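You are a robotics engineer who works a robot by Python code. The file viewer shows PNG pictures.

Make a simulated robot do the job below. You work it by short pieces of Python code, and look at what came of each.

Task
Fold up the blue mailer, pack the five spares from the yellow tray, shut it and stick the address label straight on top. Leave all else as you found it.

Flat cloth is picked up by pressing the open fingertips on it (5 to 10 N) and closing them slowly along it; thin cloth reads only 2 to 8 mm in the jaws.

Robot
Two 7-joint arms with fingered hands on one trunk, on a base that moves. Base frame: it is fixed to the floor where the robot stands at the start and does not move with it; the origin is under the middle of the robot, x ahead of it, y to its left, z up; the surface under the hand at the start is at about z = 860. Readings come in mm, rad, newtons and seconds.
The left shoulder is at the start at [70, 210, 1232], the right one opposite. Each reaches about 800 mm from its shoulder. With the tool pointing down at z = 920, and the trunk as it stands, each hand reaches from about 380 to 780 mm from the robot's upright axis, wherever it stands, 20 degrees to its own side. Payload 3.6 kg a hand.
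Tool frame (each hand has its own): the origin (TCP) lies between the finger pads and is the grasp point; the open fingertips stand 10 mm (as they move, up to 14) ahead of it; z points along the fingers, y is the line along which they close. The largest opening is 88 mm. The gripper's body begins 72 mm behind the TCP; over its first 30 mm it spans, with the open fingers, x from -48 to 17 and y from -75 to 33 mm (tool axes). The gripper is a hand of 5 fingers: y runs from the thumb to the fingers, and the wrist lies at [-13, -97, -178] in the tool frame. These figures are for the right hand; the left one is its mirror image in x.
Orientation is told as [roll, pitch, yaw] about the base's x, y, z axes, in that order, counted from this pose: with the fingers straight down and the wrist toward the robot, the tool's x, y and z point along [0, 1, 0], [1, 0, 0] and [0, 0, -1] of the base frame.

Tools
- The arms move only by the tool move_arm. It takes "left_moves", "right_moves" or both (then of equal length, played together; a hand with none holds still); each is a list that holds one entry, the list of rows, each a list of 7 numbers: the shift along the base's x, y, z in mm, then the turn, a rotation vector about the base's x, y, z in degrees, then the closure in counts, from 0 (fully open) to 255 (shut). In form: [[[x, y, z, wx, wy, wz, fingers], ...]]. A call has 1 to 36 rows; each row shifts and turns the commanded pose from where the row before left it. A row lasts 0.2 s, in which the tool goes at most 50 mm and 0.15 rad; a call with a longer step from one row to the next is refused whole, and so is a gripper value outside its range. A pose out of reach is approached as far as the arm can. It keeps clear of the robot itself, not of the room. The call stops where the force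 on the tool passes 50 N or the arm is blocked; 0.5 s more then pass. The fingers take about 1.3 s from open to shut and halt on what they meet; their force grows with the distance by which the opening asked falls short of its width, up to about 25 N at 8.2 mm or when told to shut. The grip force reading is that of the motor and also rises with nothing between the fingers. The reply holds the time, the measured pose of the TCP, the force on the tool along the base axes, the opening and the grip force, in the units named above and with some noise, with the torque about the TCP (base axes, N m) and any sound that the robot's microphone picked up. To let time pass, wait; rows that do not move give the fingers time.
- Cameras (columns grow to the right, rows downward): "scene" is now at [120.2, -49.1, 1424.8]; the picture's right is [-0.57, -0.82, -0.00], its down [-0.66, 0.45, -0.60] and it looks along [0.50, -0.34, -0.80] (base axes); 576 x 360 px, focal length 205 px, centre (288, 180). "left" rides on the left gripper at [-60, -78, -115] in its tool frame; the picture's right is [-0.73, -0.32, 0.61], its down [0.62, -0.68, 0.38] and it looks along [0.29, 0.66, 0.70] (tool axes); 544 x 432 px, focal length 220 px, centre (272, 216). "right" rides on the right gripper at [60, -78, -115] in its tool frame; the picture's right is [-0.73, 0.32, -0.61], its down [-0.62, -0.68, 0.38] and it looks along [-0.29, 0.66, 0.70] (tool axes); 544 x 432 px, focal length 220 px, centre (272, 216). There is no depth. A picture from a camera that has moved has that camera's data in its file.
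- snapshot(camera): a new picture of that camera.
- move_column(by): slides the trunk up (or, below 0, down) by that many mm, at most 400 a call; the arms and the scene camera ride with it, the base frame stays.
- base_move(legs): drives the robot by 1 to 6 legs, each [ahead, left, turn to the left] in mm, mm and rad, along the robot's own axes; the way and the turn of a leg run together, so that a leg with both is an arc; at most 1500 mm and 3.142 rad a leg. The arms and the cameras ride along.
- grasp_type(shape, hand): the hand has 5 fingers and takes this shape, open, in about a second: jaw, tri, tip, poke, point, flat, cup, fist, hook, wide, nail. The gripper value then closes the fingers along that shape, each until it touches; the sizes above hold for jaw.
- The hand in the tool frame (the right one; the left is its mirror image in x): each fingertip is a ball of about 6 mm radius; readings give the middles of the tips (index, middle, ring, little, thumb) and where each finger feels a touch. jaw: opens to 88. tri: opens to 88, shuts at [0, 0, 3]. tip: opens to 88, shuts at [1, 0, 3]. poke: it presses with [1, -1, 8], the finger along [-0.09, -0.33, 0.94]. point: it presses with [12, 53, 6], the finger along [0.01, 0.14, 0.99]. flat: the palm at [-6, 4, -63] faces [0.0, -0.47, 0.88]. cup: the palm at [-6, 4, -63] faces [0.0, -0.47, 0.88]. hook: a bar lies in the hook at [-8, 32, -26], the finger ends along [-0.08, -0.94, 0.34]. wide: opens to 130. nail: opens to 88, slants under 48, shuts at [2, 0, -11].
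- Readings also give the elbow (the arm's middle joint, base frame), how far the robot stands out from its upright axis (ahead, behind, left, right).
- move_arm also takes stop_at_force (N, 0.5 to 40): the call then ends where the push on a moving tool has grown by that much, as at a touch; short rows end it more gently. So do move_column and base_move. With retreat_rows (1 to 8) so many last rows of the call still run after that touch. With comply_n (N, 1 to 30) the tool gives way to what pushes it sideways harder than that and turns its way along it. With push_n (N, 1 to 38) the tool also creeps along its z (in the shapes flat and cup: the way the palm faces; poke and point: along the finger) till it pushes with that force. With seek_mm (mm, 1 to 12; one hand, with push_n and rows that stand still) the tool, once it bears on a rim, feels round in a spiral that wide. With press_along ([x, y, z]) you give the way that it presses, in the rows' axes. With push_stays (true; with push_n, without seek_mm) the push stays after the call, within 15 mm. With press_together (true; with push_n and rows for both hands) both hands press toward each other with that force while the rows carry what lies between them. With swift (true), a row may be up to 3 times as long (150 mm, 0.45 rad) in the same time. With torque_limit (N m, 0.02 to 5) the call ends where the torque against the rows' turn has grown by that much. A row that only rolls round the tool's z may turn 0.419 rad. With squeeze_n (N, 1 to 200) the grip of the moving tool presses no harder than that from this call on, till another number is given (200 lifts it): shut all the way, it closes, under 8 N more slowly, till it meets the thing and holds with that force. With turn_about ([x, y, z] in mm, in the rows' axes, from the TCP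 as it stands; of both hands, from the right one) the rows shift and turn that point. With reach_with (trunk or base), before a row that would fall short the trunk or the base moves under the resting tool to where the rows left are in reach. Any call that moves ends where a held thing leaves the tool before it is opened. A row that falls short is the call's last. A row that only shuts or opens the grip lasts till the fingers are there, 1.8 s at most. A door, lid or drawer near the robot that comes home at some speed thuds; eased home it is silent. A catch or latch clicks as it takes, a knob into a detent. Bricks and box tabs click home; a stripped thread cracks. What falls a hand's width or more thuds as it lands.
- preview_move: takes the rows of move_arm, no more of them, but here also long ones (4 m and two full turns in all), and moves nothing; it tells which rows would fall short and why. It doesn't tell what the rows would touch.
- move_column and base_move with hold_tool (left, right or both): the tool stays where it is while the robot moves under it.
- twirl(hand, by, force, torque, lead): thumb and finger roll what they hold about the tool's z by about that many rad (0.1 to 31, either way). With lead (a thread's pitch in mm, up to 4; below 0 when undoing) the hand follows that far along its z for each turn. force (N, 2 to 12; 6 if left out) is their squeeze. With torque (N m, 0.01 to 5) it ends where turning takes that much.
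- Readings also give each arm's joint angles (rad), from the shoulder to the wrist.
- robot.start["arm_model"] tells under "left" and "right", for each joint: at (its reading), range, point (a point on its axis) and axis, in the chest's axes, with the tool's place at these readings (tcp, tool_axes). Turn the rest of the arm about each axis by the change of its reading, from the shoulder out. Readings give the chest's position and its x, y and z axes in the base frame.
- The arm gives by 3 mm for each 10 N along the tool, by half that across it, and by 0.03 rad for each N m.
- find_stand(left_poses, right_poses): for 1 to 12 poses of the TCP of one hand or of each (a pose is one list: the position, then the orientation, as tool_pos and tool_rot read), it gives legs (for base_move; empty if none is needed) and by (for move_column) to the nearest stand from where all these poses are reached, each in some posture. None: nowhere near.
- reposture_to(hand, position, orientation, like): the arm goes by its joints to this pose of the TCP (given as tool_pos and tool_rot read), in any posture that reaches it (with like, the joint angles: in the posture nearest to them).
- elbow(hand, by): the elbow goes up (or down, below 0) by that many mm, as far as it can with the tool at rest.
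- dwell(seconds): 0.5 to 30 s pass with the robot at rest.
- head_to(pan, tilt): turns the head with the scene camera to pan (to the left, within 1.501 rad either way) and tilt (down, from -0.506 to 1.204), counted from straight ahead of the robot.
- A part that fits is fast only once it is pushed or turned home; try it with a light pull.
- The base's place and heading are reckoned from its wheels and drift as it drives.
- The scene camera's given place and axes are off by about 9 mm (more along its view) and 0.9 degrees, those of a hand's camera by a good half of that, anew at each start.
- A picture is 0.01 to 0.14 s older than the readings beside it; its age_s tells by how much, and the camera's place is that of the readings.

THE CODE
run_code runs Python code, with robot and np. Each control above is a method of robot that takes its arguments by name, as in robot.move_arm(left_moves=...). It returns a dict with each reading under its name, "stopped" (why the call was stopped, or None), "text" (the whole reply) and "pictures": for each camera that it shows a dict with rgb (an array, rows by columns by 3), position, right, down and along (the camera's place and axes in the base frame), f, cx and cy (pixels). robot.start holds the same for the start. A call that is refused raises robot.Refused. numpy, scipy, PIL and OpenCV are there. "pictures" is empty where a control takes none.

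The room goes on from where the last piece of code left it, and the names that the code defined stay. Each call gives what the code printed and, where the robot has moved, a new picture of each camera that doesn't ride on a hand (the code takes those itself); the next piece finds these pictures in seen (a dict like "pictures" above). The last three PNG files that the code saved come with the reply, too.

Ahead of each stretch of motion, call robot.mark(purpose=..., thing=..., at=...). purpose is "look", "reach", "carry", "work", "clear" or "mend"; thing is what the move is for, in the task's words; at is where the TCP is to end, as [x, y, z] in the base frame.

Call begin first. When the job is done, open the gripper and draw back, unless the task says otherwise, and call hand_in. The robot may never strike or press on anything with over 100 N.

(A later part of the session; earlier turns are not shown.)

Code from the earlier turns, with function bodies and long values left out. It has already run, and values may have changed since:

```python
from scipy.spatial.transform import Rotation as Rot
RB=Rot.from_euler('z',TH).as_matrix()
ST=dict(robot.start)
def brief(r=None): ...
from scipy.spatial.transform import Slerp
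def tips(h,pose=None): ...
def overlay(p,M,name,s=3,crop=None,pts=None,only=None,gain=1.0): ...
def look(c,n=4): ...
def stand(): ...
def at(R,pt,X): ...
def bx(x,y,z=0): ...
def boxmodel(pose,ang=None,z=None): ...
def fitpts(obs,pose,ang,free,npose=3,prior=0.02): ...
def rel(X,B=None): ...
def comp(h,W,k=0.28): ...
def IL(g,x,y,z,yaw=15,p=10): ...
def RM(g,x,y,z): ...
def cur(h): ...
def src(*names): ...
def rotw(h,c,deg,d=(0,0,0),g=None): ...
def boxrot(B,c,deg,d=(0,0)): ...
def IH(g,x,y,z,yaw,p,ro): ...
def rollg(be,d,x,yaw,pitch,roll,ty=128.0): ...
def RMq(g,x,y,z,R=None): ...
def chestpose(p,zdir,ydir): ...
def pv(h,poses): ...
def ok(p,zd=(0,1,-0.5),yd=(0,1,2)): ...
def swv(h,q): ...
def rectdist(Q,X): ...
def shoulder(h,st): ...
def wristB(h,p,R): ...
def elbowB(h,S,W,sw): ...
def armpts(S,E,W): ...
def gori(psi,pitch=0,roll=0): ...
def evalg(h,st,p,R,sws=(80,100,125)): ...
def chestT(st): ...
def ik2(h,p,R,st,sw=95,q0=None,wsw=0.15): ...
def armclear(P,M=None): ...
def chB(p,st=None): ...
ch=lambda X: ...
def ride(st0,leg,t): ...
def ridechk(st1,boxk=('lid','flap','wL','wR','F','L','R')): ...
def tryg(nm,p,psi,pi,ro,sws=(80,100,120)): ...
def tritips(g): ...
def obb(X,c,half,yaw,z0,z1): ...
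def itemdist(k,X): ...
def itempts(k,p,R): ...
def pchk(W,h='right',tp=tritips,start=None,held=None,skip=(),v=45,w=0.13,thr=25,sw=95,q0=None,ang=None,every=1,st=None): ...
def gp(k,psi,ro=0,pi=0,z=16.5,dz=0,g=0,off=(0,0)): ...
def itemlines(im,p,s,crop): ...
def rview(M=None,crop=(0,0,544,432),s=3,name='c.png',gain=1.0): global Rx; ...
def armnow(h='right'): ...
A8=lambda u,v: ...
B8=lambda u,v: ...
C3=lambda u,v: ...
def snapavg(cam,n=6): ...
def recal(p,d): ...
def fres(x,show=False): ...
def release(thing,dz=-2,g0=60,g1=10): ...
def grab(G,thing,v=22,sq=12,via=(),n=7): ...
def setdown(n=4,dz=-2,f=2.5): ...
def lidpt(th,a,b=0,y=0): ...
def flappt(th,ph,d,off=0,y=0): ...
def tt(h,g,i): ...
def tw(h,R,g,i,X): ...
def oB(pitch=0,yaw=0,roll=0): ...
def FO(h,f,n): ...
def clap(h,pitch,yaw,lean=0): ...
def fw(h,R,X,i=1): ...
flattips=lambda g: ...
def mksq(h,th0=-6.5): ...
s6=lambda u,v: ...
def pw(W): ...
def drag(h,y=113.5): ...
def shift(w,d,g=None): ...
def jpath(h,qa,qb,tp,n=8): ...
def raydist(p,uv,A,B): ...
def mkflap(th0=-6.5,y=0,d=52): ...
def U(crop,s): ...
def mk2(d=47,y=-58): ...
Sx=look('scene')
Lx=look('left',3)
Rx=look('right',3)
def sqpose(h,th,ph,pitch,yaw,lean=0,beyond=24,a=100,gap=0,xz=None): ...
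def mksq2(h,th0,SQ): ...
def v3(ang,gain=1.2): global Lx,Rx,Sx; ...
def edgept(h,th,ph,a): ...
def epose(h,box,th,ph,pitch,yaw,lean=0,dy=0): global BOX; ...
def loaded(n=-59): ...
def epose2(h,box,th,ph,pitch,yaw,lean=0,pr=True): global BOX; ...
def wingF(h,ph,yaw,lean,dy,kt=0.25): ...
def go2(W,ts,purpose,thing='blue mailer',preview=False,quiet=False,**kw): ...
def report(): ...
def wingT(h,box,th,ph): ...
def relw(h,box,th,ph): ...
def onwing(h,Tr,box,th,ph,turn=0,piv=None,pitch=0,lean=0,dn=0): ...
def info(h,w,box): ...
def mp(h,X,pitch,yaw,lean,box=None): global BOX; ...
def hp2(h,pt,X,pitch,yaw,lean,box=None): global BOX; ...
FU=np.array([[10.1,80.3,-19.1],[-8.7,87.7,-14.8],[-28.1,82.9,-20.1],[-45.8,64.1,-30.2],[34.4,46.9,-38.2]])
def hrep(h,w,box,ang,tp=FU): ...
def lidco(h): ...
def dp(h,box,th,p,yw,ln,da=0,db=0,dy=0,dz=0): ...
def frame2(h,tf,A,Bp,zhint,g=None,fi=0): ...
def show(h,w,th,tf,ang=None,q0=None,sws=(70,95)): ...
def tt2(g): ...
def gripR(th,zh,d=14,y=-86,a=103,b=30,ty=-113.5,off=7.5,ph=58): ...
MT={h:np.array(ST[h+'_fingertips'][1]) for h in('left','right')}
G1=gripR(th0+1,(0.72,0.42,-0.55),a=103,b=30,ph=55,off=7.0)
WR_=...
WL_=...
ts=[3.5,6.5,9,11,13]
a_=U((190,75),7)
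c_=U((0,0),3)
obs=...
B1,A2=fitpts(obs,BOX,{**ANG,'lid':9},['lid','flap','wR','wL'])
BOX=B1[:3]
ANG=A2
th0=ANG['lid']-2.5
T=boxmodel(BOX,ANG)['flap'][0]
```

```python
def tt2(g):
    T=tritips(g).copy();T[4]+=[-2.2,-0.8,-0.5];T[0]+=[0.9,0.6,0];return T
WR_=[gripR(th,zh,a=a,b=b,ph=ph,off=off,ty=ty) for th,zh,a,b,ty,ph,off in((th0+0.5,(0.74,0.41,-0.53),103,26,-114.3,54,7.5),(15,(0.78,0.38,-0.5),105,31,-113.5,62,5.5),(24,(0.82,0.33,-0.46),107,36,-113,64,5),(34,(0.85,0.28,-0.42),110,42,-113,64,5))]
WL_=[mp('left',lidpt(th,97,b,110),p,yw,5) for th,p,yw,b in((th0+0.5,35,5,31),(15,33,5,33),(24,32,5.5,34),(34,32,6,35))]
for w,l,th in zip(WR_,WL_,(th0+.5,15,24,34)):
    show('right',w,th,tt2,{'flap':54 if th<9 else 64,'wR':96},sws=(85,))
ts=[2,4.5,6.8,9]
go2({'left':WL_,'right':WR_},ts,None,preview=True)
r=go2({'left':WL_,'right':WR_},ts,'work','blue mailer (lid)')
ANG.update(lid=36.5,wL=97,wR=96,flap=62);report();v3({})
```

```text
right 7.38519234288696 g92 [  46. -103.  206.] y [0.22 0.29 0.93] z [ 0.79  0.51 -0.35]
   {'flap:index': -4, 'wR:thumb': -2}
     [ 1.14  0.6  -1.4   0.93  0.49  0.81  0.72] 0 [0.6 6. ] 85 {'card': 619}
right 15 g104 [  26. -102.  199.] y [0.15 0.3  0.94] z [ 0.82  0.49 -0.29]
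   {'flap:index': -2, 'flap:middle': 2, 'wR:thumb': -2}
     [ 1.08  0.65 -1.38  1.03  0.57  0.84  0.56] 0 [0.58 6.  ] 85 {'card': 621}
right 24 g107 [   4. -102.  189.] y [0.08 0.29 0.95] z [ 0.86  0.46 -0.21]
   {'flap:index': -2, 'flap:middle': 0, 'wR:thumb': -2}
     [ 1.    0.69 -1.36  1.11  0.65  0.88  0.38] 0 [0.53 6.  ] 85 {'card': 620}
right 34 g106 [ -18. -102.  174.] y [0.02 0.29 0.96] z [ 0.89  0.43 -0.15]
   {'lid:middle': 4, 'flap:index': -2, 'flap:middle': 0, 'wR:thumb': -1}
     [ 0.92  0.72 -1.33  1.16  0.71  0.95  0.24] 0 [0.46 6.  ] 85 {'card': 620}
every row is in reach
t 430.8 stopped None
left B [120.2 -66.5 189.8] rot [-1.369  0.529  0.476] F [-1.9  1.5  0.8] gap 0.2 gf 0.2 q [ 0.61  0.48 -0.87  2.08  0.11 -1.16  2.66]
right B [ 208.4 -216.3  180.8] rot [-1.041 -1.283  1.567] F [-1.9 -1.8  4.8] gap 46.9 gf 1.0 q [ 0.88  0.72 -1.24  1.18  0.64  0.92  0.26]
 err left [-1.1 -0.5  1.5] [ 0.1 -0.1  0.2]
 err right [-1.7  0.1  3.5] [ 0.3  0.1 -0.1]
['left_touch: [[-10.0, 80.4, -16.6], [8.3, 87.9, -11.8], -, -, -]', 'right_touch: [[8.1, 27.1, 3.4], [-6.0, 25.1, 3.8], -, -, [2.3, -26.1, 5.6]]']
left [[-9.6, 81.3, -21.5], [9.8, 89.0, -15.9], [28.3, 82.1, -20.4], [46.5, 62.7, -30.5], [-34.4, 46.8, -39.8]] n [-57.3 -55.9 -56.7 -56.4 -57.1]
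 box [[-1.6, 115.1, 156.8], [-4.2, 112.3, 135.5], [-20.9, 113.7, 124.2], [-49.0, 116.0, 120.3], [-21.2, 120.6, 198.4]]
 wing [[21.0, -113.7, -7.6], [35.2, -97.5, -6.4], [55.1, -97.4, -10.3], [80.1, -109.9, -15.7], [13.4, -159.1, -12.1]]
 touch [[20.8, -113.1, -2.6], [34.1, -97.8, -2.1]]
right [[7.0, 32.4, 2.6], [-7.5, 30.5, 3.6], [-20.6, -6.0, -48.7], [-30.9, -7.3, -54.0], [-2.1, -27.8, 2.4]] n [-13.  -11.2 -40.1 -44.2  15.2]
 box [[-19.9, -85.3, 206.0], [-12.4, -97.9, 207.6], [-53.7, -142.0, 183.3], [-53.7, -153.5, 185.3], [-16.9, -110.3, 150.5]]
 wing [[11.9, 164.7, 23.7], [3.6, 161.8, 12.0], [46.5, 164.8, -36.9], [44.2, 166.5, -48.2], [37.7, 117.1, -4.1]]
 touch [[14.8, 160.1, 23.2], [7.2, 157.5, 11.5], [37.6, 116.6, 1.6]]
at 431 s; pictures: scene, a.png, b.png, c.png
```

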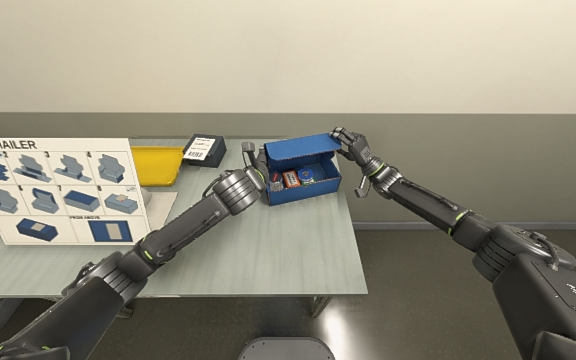

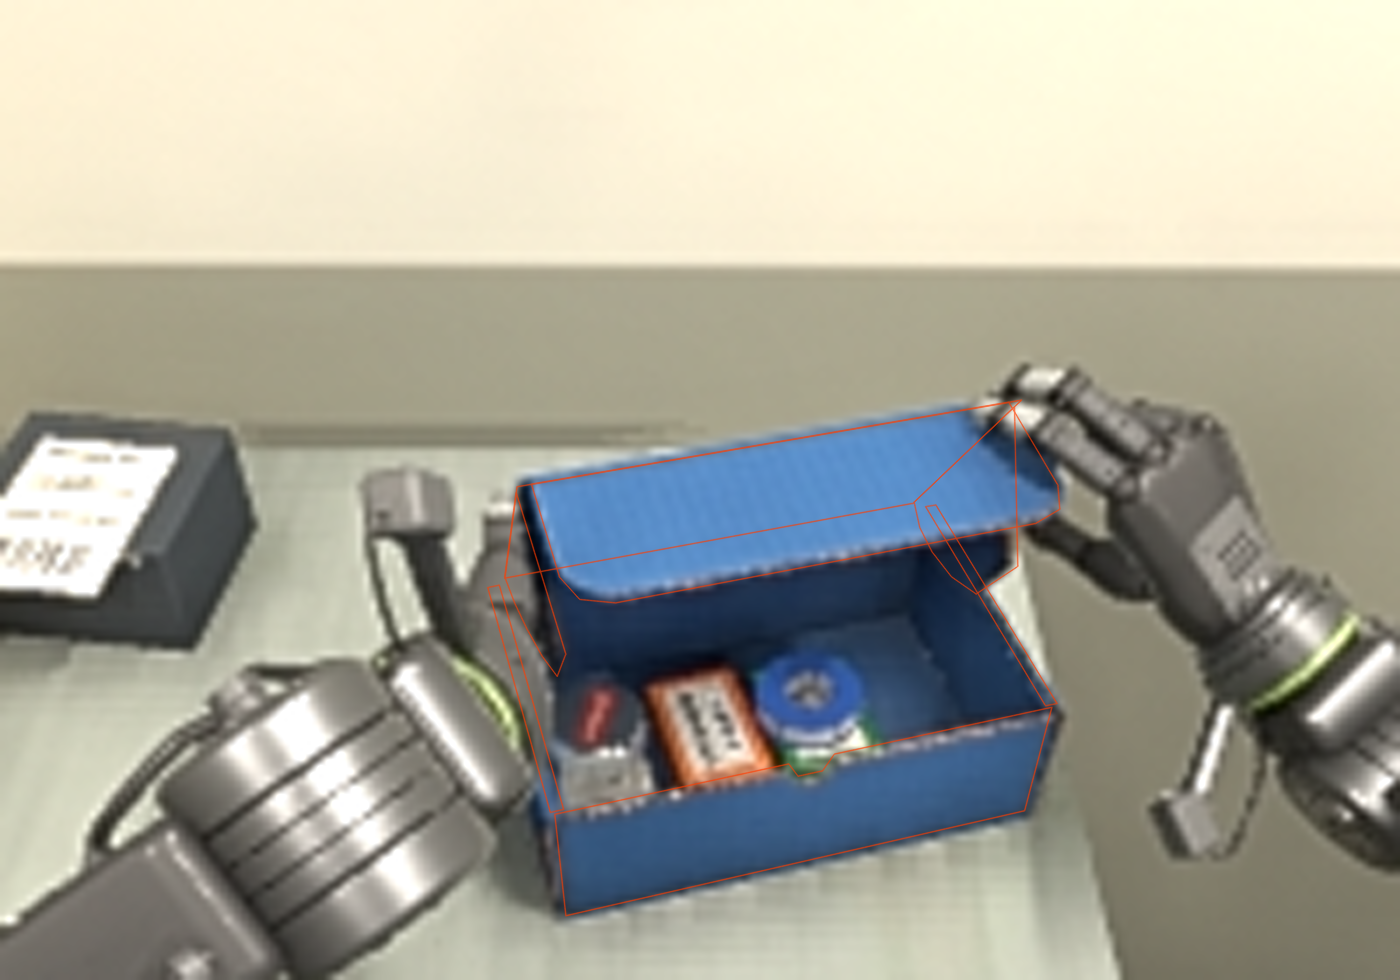

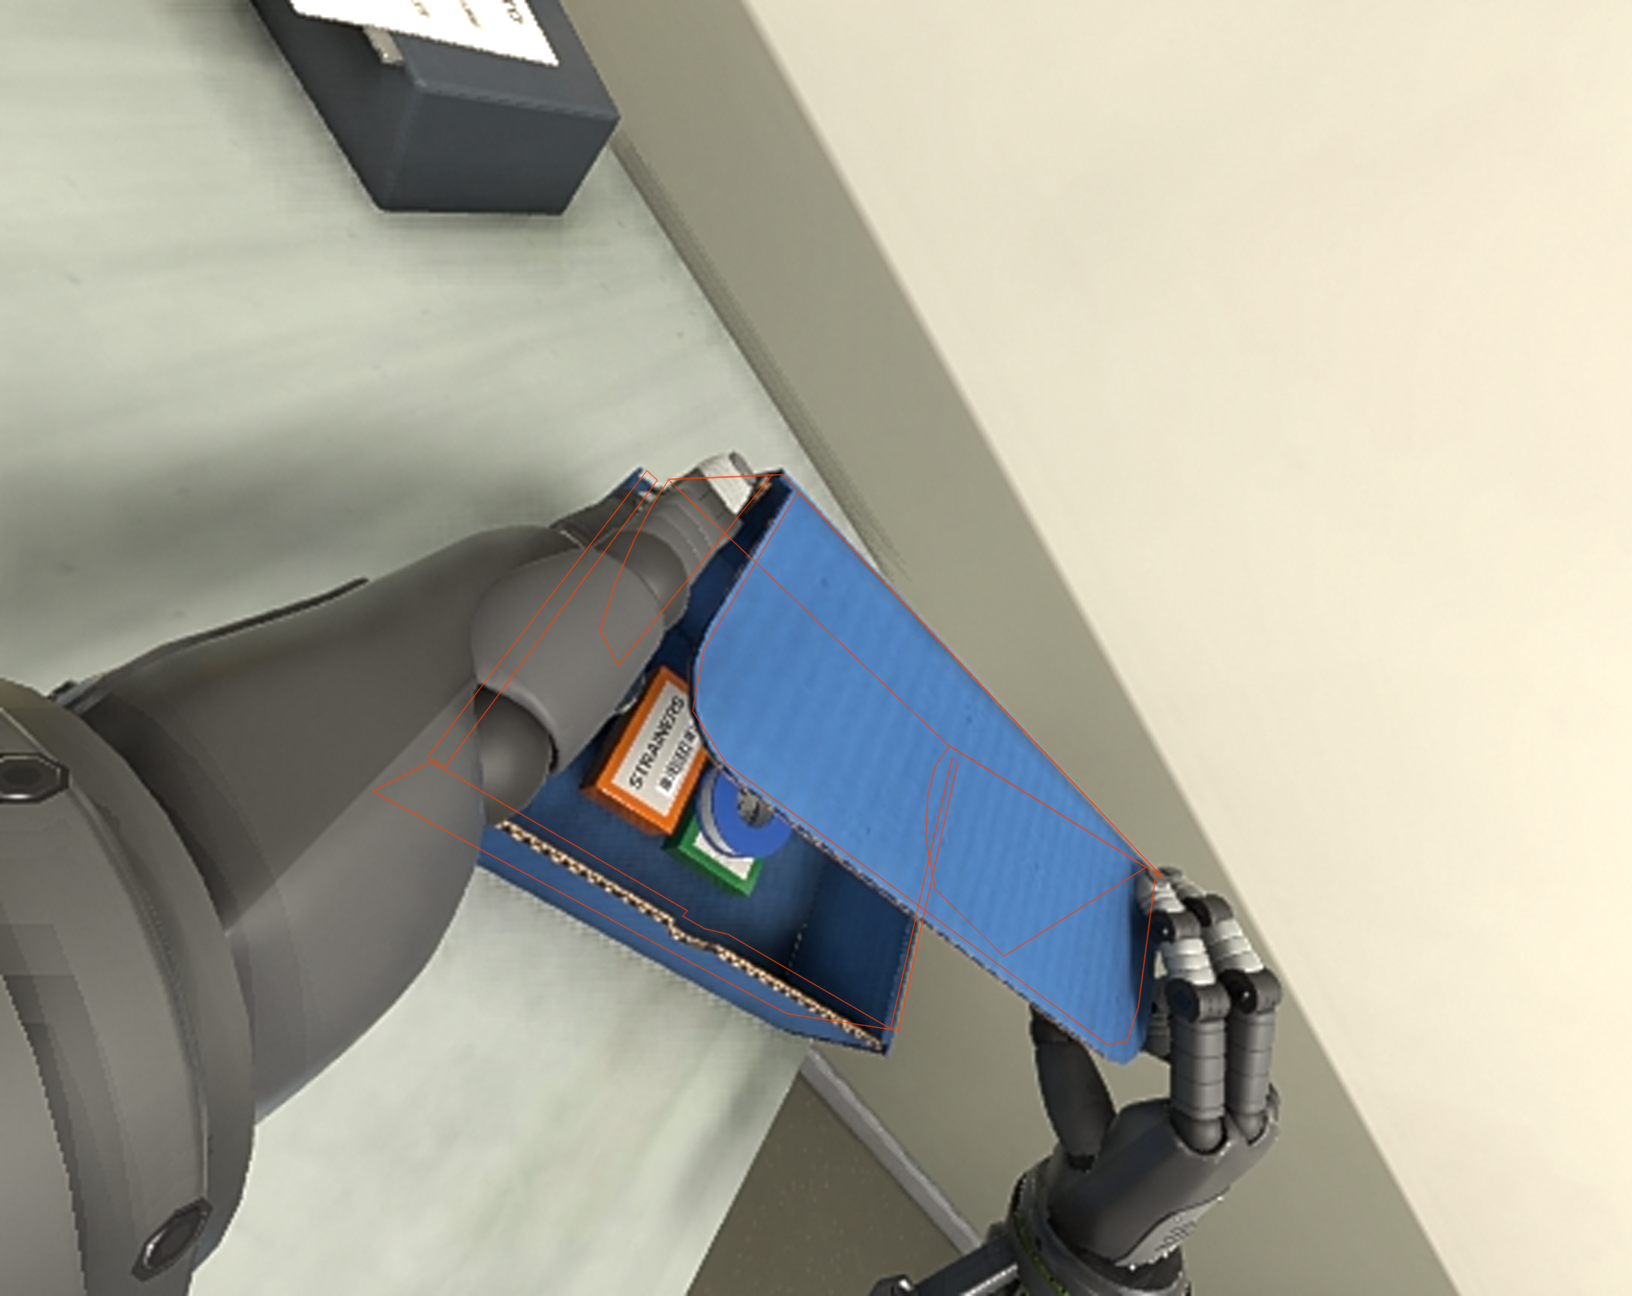

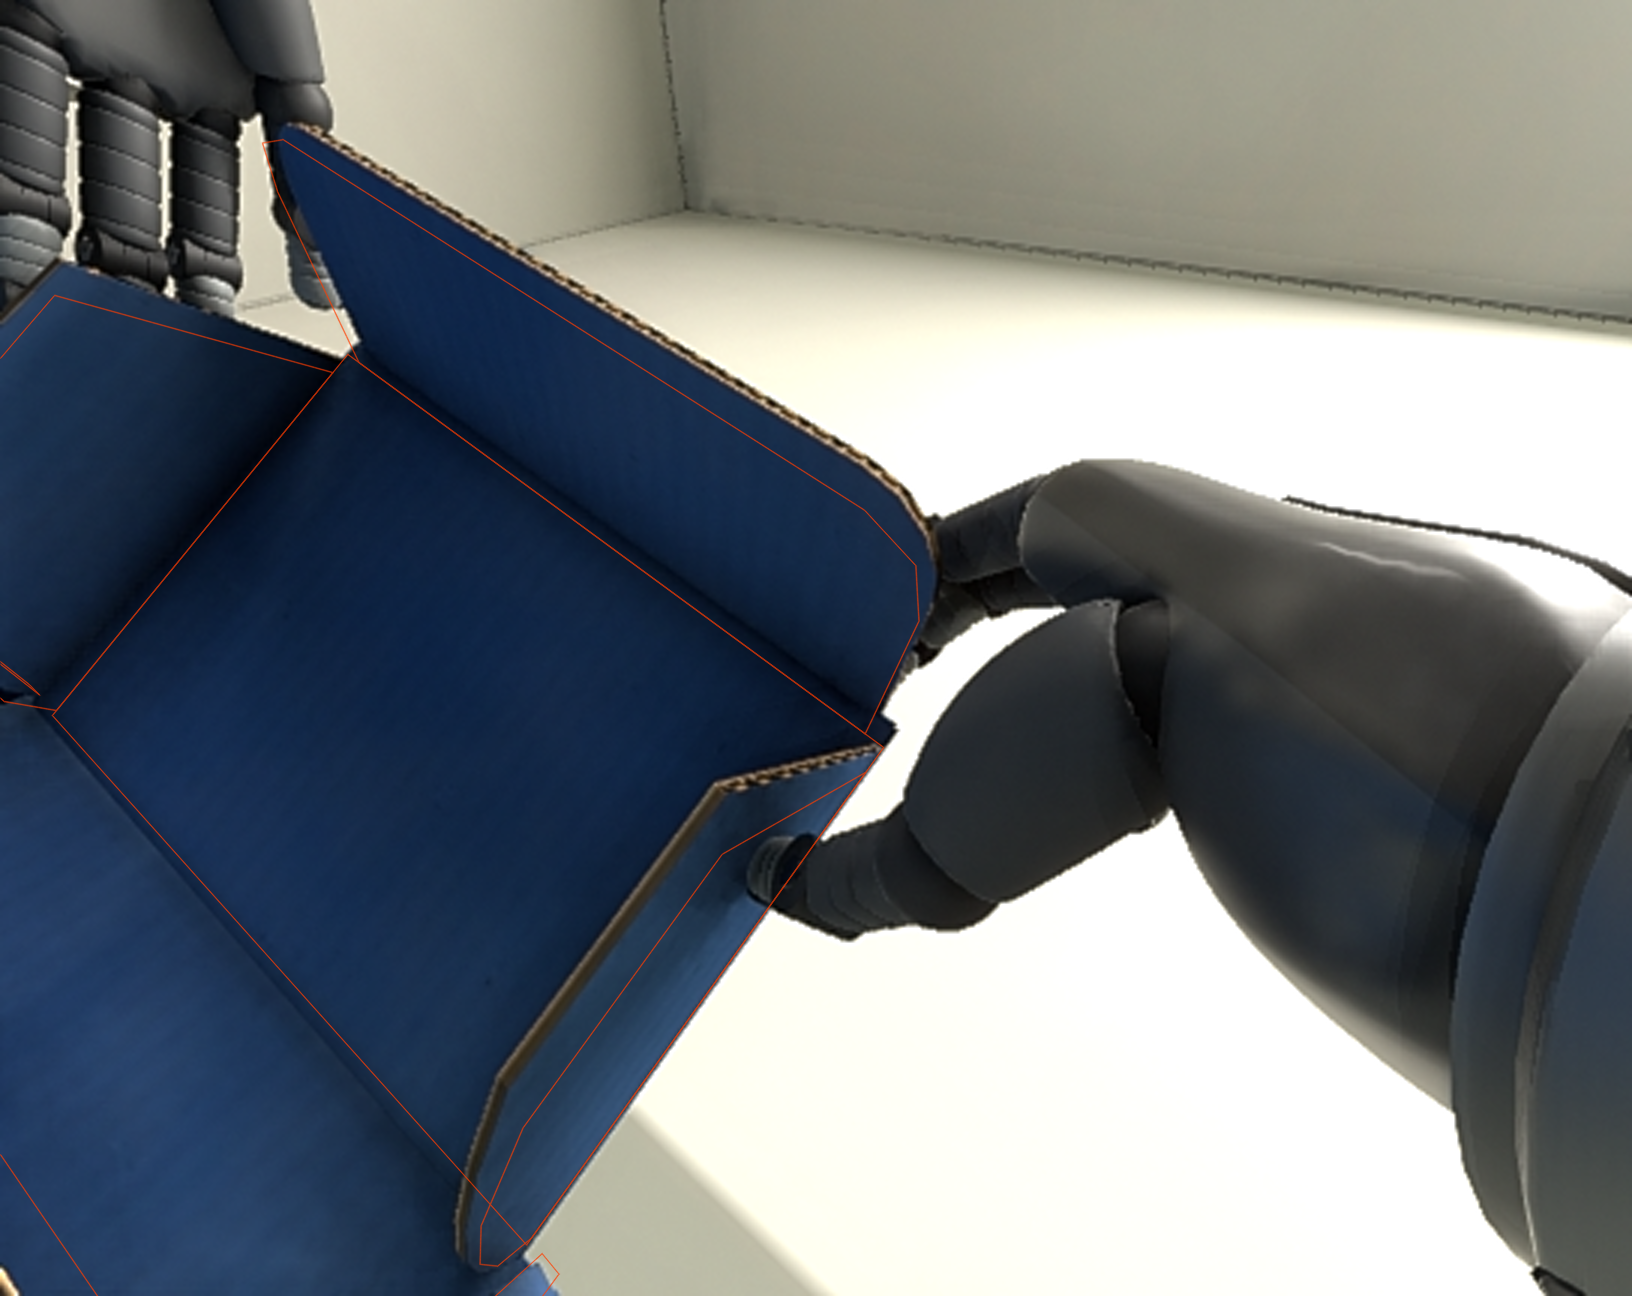

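```python
a_=U((190,75),7);c_=U((0,0),3)
obs=[(Sx,'base',3,a_(560,920)),(Sx,'base',2,a_(1037,808)),(Sx,'lid',1,a_(519,483)),(Sx,'F',(76,-116),a_(557,820)),(Sx,'F',(76,116),a_(1052,706)),
(Lx,'lid',1,c_(781,470)),(Lx,'F',(76,116),c_(882,1047)),(Lx,'flap',4,c_(1100,1055)),(Lx,'flap',3,c_(718,768)),
(Rx,'lid',2,c_(895,730)),(Rx,'lid',1,c_(353,343)),(Rx,'wR',5,c_(718,787)),(Rx,'wR',4,c_(500,1082)),(Rx,'wL',5,c_(62,260)),(Rx,'flap',3,c_(318,128)),(Rx,'flap',4,c_(870,462))]
B1,A2=fitpts(obs,BOX,ANG,['lid','flap','wR','wL'])
BOX=B1[:3];ANG=A2;th0=ANG['lid']-2.5
T=boxmodel(BOX,ANG)['flap'][0];print('on flap',((tips('right')-T[:3,3])@T[:3,:3]).round(1)[:2])
def ridge(th,ang,off,y):
    "ball centre at the lid/flap ridge; ang: direction from vertical towards the robot"
    t=np.radians(ang);return lidpt(th,149.5,0,y)+off*np.array([-np.sin(t),0,np.cos(t)])
def fpose(R,g,X):   # between index and middle tips
    T=tritips(g);return (*at(R,(T[0]+T[1])/2,bx(*X)),g)
c0=cur('right');Rt=oB(-10,8,0);sl=Slerp([0,1],Rot.from_matrix([c0[1],Rt]))
def Rs(t,roll=0):
    return Rot.from_rotvec(Rot.from_euler('z',BOX[2],degrees=True).apply([np.radians(roll),0,0])).as_matrix()@sl(t).as_matrix()
TH=[44,52,56,58,58]
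WR_=[fpose(Rs(.2,-8),70,flappt(44,58,8,4,-91)),fpose(Rs(.48,-12),35,ridge(52,0,4,-91)),fpose(Rs(.8,-14),5,lidpt(56,143,-4,-90)),fpose(Rs(1,-8),0,lidpt(58,138,-4,-78)),fpose(Rs(1),0,lidpt(58,136,-4,-40))]
MT['left']=np.array([8.7,88.5,-15.5])
WL_=[mp('left',(-10,120,128),38,6,7),mp('left',(-18,122,112),48,6,11),mp('left',(-24,120,98),57,6,14),mp('left',(-26,118,92),62,6,15),mp('left',(-26,117.5,89),62,6,15)]
ts=[3.5,7,11,14.5,17]
D=go2({'left':WL_,'right':WR_},ts,None,preview=True)
qr=np.array(ST['right_joint angles']);ql=np.array(ST['left_joint angles'])
for i in range(len(D['right'])):
    th=np.interp(i,[0]+ts,[th0]+TH);w=D['right'][i];qr,e,mg,P=ik2('right',w[0],w[1],stand(),sw=80,q0=qr);T=rel(tritips(w[2])@w[1].T+w[0])
    print(i,round(th),qr.round(1)[4:],round(e),'thumb',T[4].round().tolist(),end='');hrep('right',w,BOX,{'lid':th+2.5,'flap':55,'wR':89},tritips(w[2]))
for w,th in zip(WL_,TH):
    ql,e,mg,P=ik2('left',w[0],w[1],stand(),sw=70,q0=ql);info('left',w,BOX);print(ql.round(2),round(e),np.round(mg,2),end='');hrep('left',w,BOX,{'lid':th+2.5,'flap':55,'wL':89},FU)
```

```text
pose [ 191.5 -114.2   14.5    0.     0.     0. ] {'B': 87.5, 'lid': 34.5, 'eBR': 90.0, 'wR': 99.6, 'iR': 92.0, 'F': 92.0, 'eBL': 90.0, 'eFR': 90.0, 'R': 90.0, 'sR': 88.0, 'eFL': 90.0, 'L': 90.5, 'sL': 88.0, 'iL': 91.0, 'wL': 96.6, 'flap': 63.9} res [ 1.3  2.8  0.7  0.9  3.   1.   1.7  4.5  1.3  1.8  0.7  1.7  3.7  2.8
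 11.1  3.1]
on flap [[ 10.  -86.8  -5.6]
 [  2.2 -99.2  -6.3]]
every row is in reach
Traceback (most recent call last):
  File "code244", line 24, in <module>
    th=np.interp(i,[0]+ts,[th0]+TH);w=D['right'][i];qr,e,mg,P=ik2('right',w[0],w[1],stand(),sw=80,q0=qr);T=rel(tritips(w[2])@w[1].T+w[0])
                                                                                    ~~~~~^^
  File "code18", line 13, in stand
    c=toB(ST['chest position']);return (c[0],c[1],np.degrees(ST['robot x, y, heading'][2]-TH),c[2]+860)
                                                             ~~~~~~~~~~~~~~~~~~~~~~~~~~~~^~~
TypeError: unsupported operand type(s) for -: 'float' and 'list'
at 431 s; pictures: scene
```

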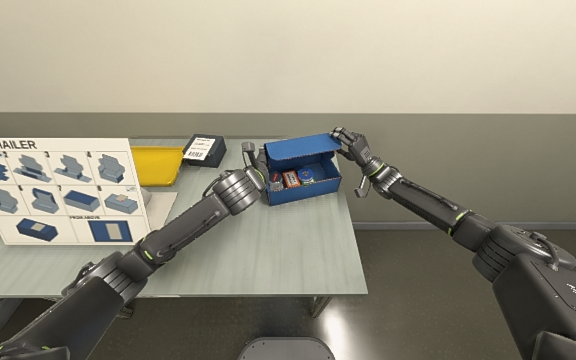

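```python
THS=[44,52,56,58,58];TH=float(np.arctan2(RB[1,0],RB[0,0]));print(TH,stand());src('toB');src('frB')
Sx=look('scene');Lx=look('left',3);Rx=look('right',3)
o2=[o for i,o in enumerate(obs) if i not in(5,6,7,8,15)]
B1,A2=fitpts(o2,[199,-113,15.5],ANG,['lid','flap','wR','wL'])
BOX=B1[:3];ANG=A2;th0=ANG['lid']-2.5
T=boxmodel(BOX,ANG)['flap'][0];print('on flap',((tips('right')-T[:3,3])@T[:3,:3]).round(1)[:2]);report()
M=boxmodel(BOX,ANG);o=['lid','flap','wL','wR','F','sL','sR']
overlay(Sx,M,'a.png',12,(245,115,365,215),gain=1.3,only=o);overlay(Lx,M,'b.png',3,gain=1.4,only=o);overlay(Rx,M,'c.png',3,gain=1.6,only=o)
```

```text
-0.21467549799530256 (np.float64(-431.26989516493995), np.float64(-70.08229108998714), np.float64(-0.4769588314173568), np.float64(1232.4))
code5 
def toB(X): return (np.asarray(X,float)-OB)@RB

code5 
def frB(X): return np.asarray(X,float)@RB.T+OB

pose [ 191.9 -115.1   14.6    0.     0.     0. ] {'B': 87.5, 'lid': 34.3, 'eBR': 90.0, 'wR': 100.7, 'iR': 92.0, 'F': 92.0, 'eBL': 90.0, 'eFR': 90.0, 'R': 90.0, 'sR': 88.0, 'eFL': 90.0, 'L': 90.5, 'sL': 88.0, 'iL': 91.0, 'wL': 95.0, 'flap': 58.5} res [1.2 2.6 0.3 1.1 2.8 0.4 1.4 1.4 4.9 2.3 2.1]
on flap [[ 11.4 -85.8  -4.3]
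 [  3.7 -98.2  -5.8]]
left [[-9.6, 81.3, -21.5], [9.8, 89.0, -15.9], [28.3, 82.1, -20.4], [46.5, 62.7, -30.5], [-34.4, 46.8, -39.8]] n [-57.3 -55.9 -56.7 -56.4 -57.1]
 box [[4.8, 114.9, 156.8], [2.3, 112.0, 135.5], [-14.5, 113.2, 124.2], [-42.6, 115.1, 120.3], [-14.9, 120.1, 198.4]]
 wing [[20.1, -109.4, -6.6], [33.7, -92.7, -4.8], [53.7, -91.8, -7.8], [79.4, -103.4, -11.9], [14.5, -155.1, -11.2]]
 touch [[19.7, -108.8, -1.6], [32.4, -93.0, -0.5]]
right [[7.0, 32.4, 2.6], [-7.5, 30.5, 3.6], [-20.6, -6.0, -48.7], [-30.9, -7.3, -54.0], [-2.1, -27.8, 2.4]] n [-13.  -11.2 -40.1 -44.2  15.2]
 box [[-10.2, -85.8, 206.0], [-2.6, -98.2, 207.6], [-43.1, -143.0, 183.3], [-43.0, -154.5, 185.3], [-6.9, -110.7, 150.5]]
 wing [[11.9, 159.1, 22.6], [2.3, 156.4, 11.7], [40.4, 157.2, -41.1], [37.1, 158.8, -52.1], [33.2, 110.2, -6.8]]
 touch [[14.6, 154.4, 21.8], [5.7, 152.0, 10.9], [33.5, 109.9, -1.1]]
at 431 s; pictures: a.png, b.png, c.png
```

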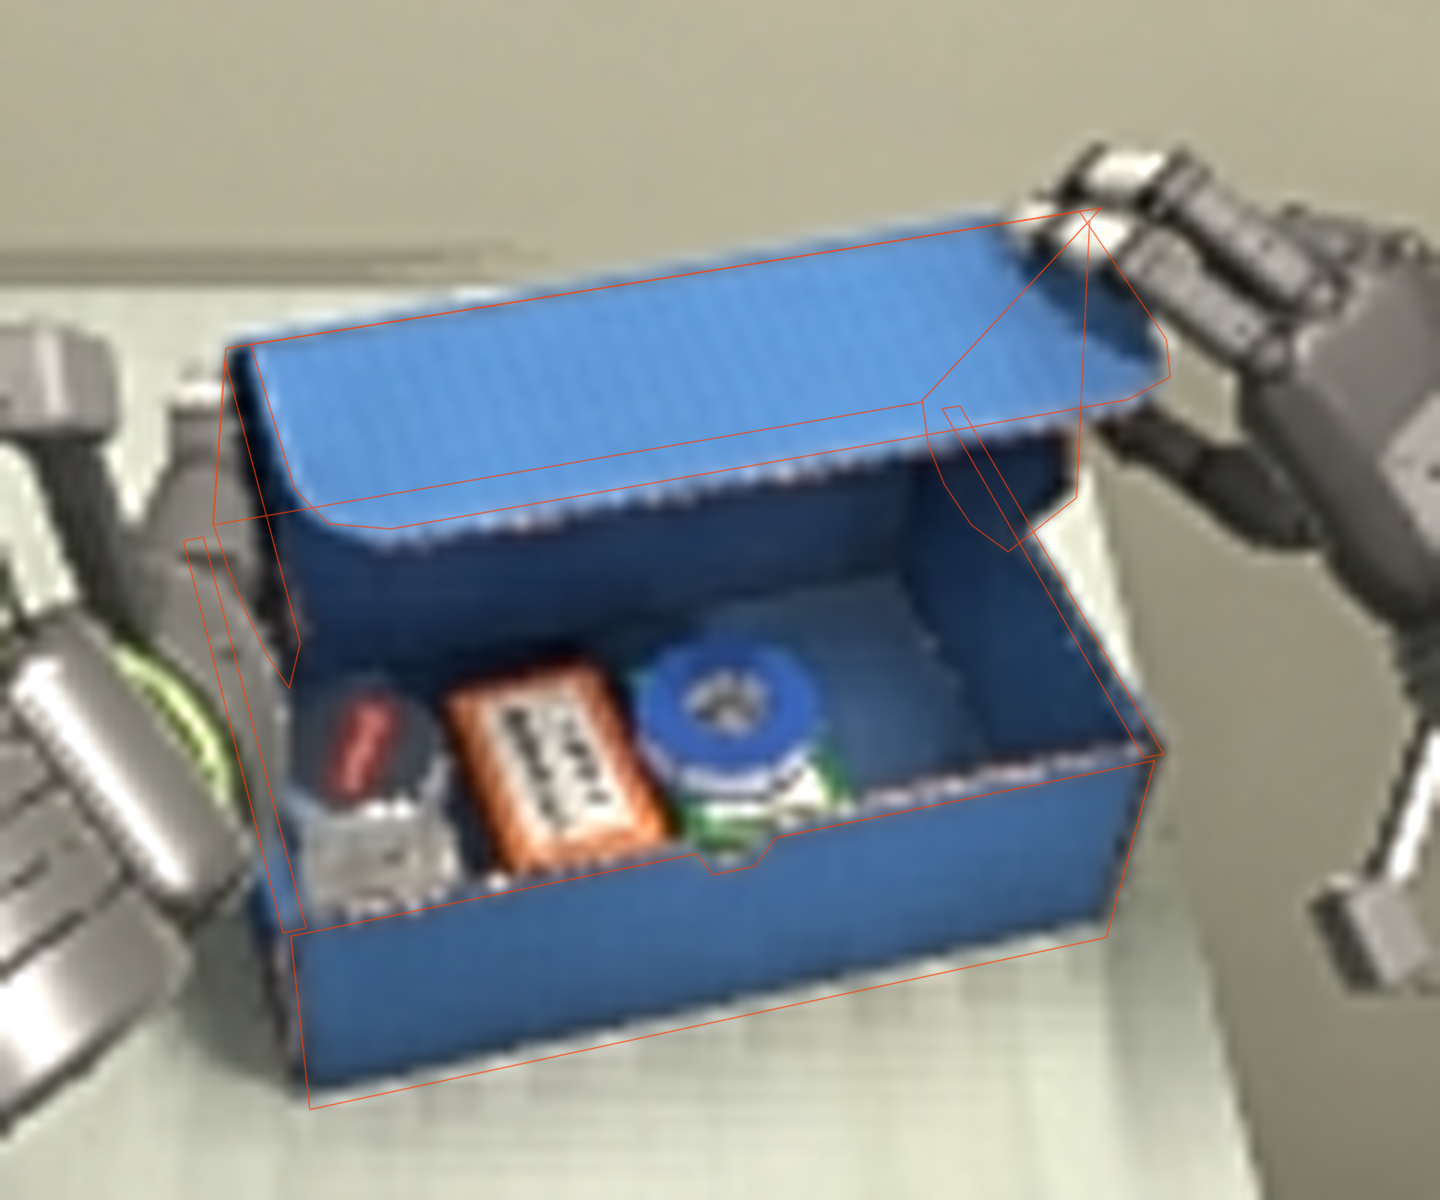

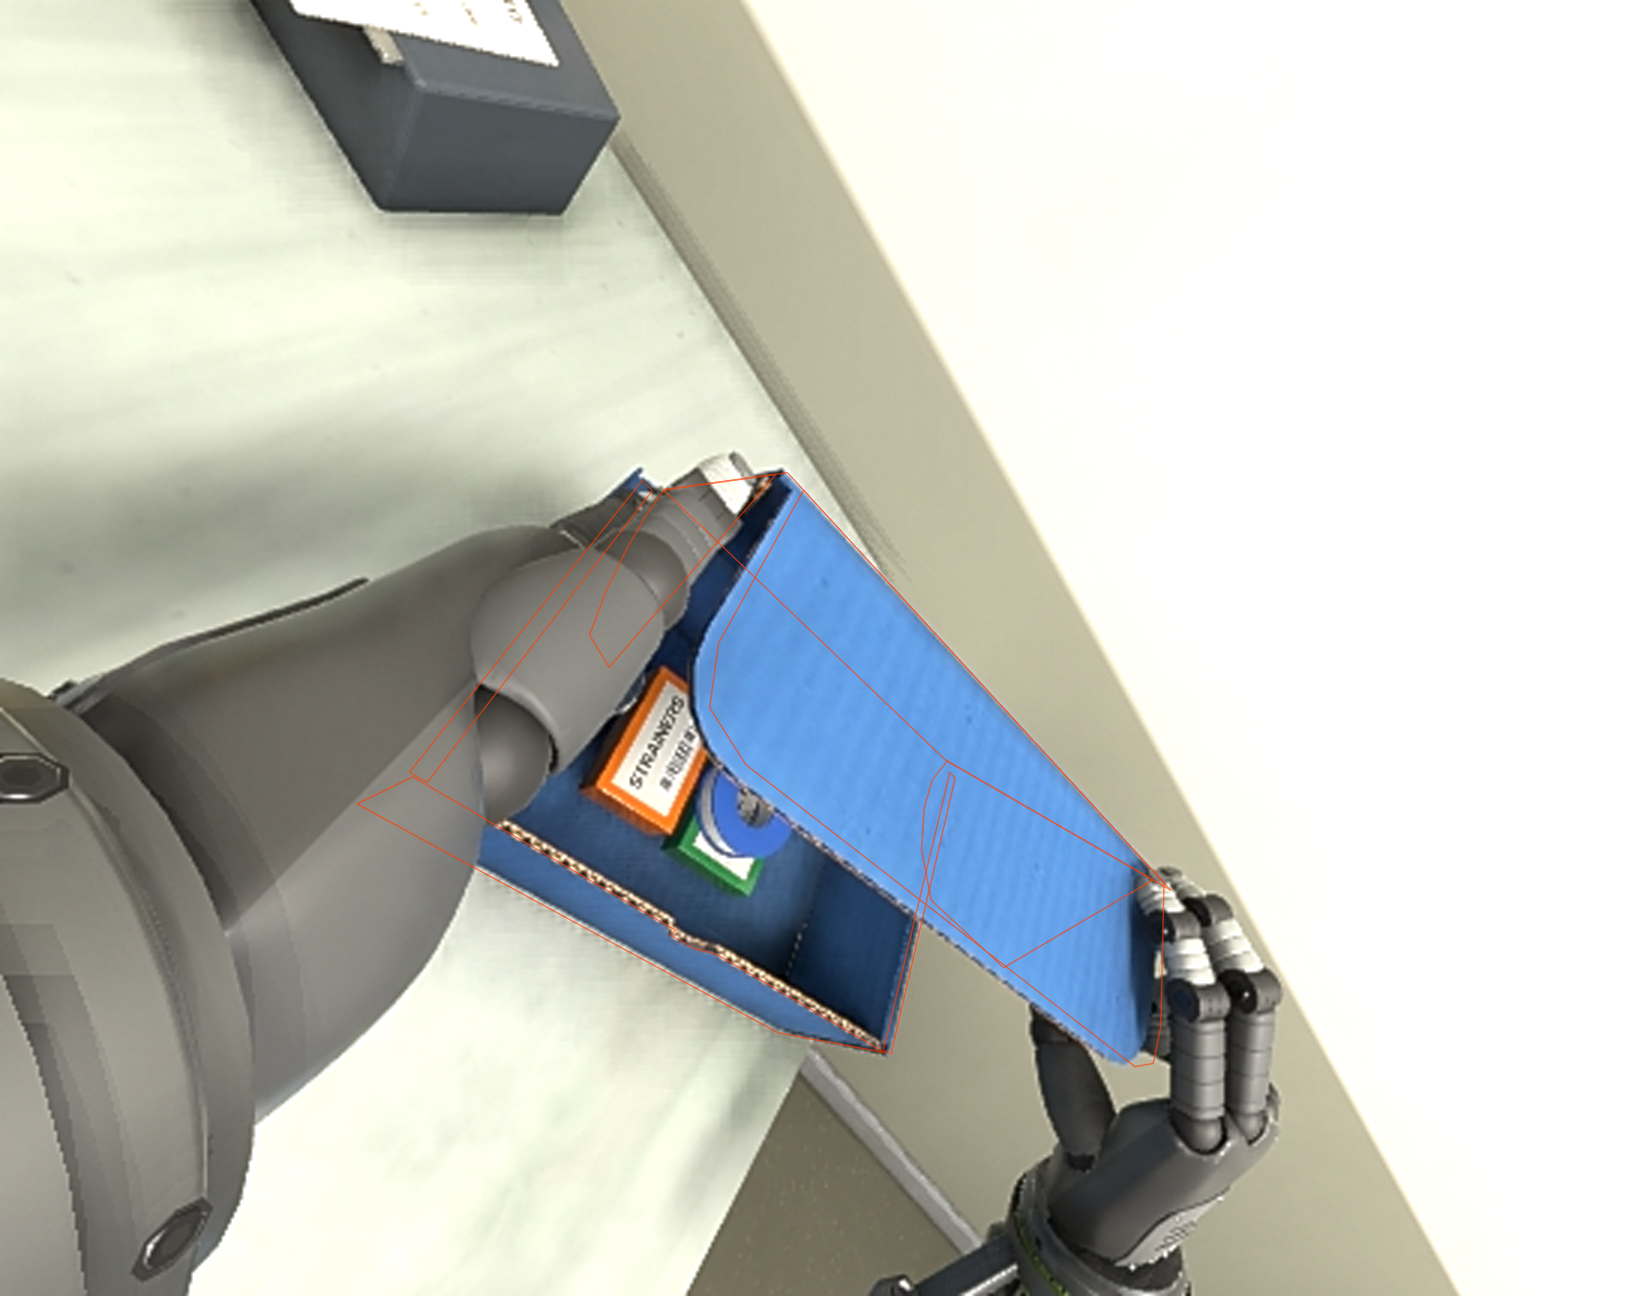

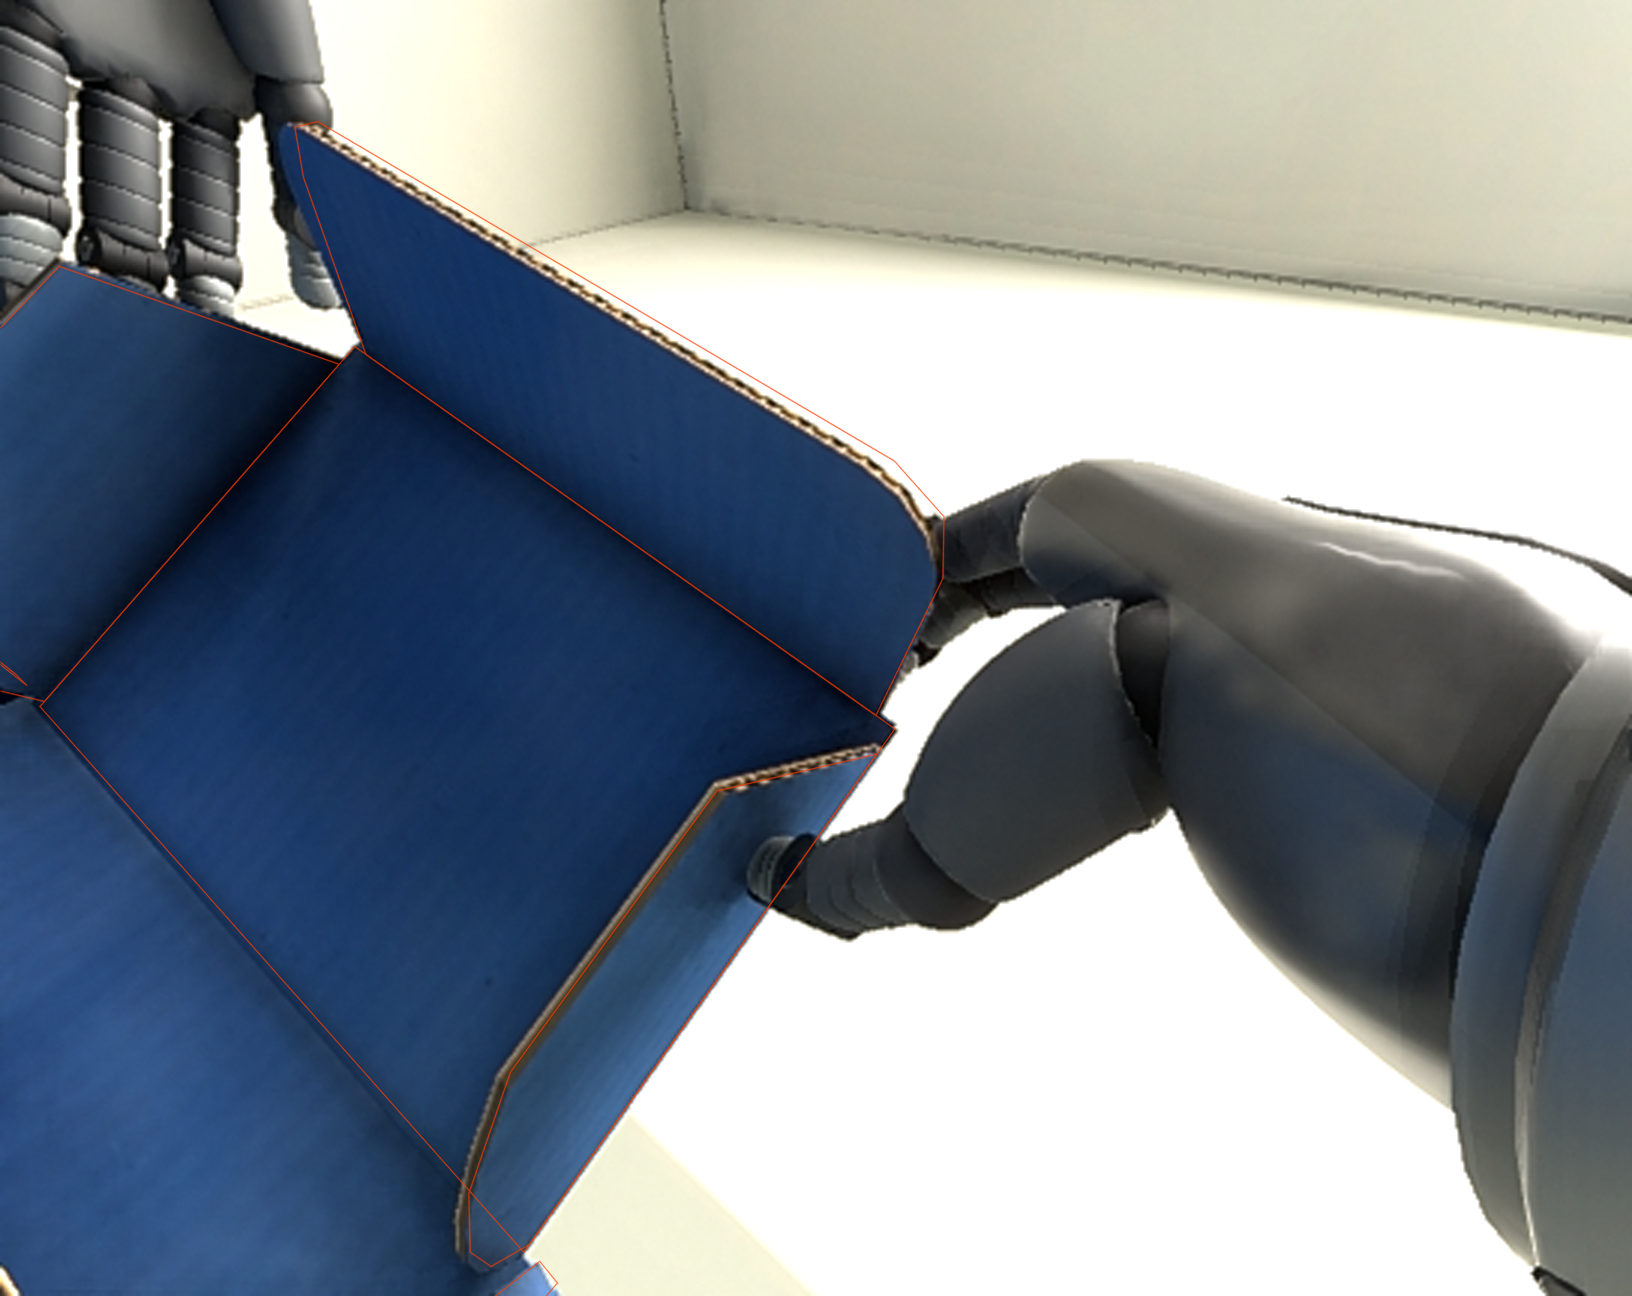

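```python
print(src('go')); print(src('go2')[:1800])
v3({})
brief()
```

```text
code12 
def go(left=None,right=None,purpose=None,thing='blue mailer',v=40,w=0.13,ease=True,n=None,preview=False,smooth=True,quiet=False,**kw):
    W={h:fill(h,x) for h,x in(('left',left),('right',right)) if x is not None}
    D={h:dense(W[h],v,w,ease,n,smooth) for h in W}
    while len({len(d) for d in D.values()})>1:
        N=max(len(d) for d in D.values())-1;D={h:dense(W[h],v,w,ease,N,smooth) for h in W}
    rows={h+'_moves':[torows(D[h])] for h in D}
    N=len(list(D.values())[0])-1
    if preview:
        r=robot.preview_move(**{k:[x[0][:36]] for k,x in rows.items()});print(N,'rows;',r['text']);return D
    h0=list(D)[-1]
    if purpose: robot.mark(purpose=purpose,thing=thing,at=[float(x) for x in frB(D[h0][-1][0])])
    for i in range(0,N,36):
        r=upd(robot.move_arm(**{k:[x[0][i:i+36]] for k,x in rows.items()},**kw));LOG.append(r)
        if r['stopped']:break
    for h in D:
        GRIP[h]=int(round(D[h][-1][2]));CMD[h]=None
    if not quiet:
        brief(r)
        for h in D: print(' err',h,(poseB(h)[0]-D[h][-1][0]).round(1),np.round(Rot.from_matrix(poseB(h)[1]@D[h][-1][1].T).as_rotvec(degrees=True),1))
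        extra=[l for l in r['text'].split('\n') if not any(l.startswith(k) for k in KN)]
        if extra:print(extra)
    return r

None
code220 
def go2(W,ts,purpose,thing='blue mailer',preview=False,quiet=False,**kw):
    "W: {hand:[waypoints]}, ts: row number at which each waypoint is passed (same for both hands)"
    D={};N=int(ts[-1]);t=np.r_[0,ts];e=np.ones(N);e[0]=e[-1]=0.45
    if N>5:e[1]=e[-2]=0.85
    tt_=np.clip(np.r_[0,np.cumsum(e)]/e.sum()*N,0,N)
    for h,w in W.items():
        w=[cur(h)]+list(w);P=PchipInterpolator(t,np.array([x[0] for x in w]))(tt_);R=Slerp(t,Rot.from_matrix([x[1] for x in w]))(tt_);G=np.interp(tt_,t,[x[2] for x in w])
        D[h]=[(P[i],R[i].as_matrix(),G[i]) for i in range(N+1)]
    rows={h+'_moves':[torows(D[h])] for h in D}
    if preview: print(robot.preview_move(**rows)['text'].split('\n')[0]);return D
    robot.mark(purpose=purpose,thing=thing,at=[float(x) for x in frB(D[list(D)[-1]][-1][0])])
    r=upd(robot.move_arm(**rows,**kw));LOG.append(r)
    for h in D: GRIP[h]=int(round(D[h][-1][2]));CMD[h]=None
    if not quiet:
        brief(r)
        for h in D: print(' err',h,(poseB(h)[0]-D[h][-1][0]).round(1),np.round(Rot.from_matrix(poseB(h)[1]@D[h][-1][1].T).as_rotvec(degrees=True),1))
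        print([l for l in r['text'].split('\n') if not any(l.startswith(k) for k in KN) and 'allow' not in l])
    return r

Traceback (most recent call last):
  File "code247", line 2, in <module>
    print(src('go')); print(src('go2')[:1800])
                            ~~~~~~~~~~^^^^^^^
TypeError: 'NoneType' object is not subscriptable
at 431 s; pictures: none, as the robot has not moved
```

```python
v3({})
brief()
```

```text
t 430.8 stopped None
left B [120.2 -66.5 189.8] rot [-1.369  0.529  0.476] F [-1.9  1.5  0.8] gap 0.2 gf 0.2 q [ 0.61  0.48 -0.87  2.08  0.11 -1.16  2.66]
right B [ 208.4 -216.3  180.8] rot [-1.041 -1.283  1.567] F [-1.9 -1.8  4.8] gap 46.9 gf 1.0 q [ 0.88  0.72 -1.24  1.18  0.64  0.92  0.26]
at 431 s; pictures: a.png, b.png, c.png
```

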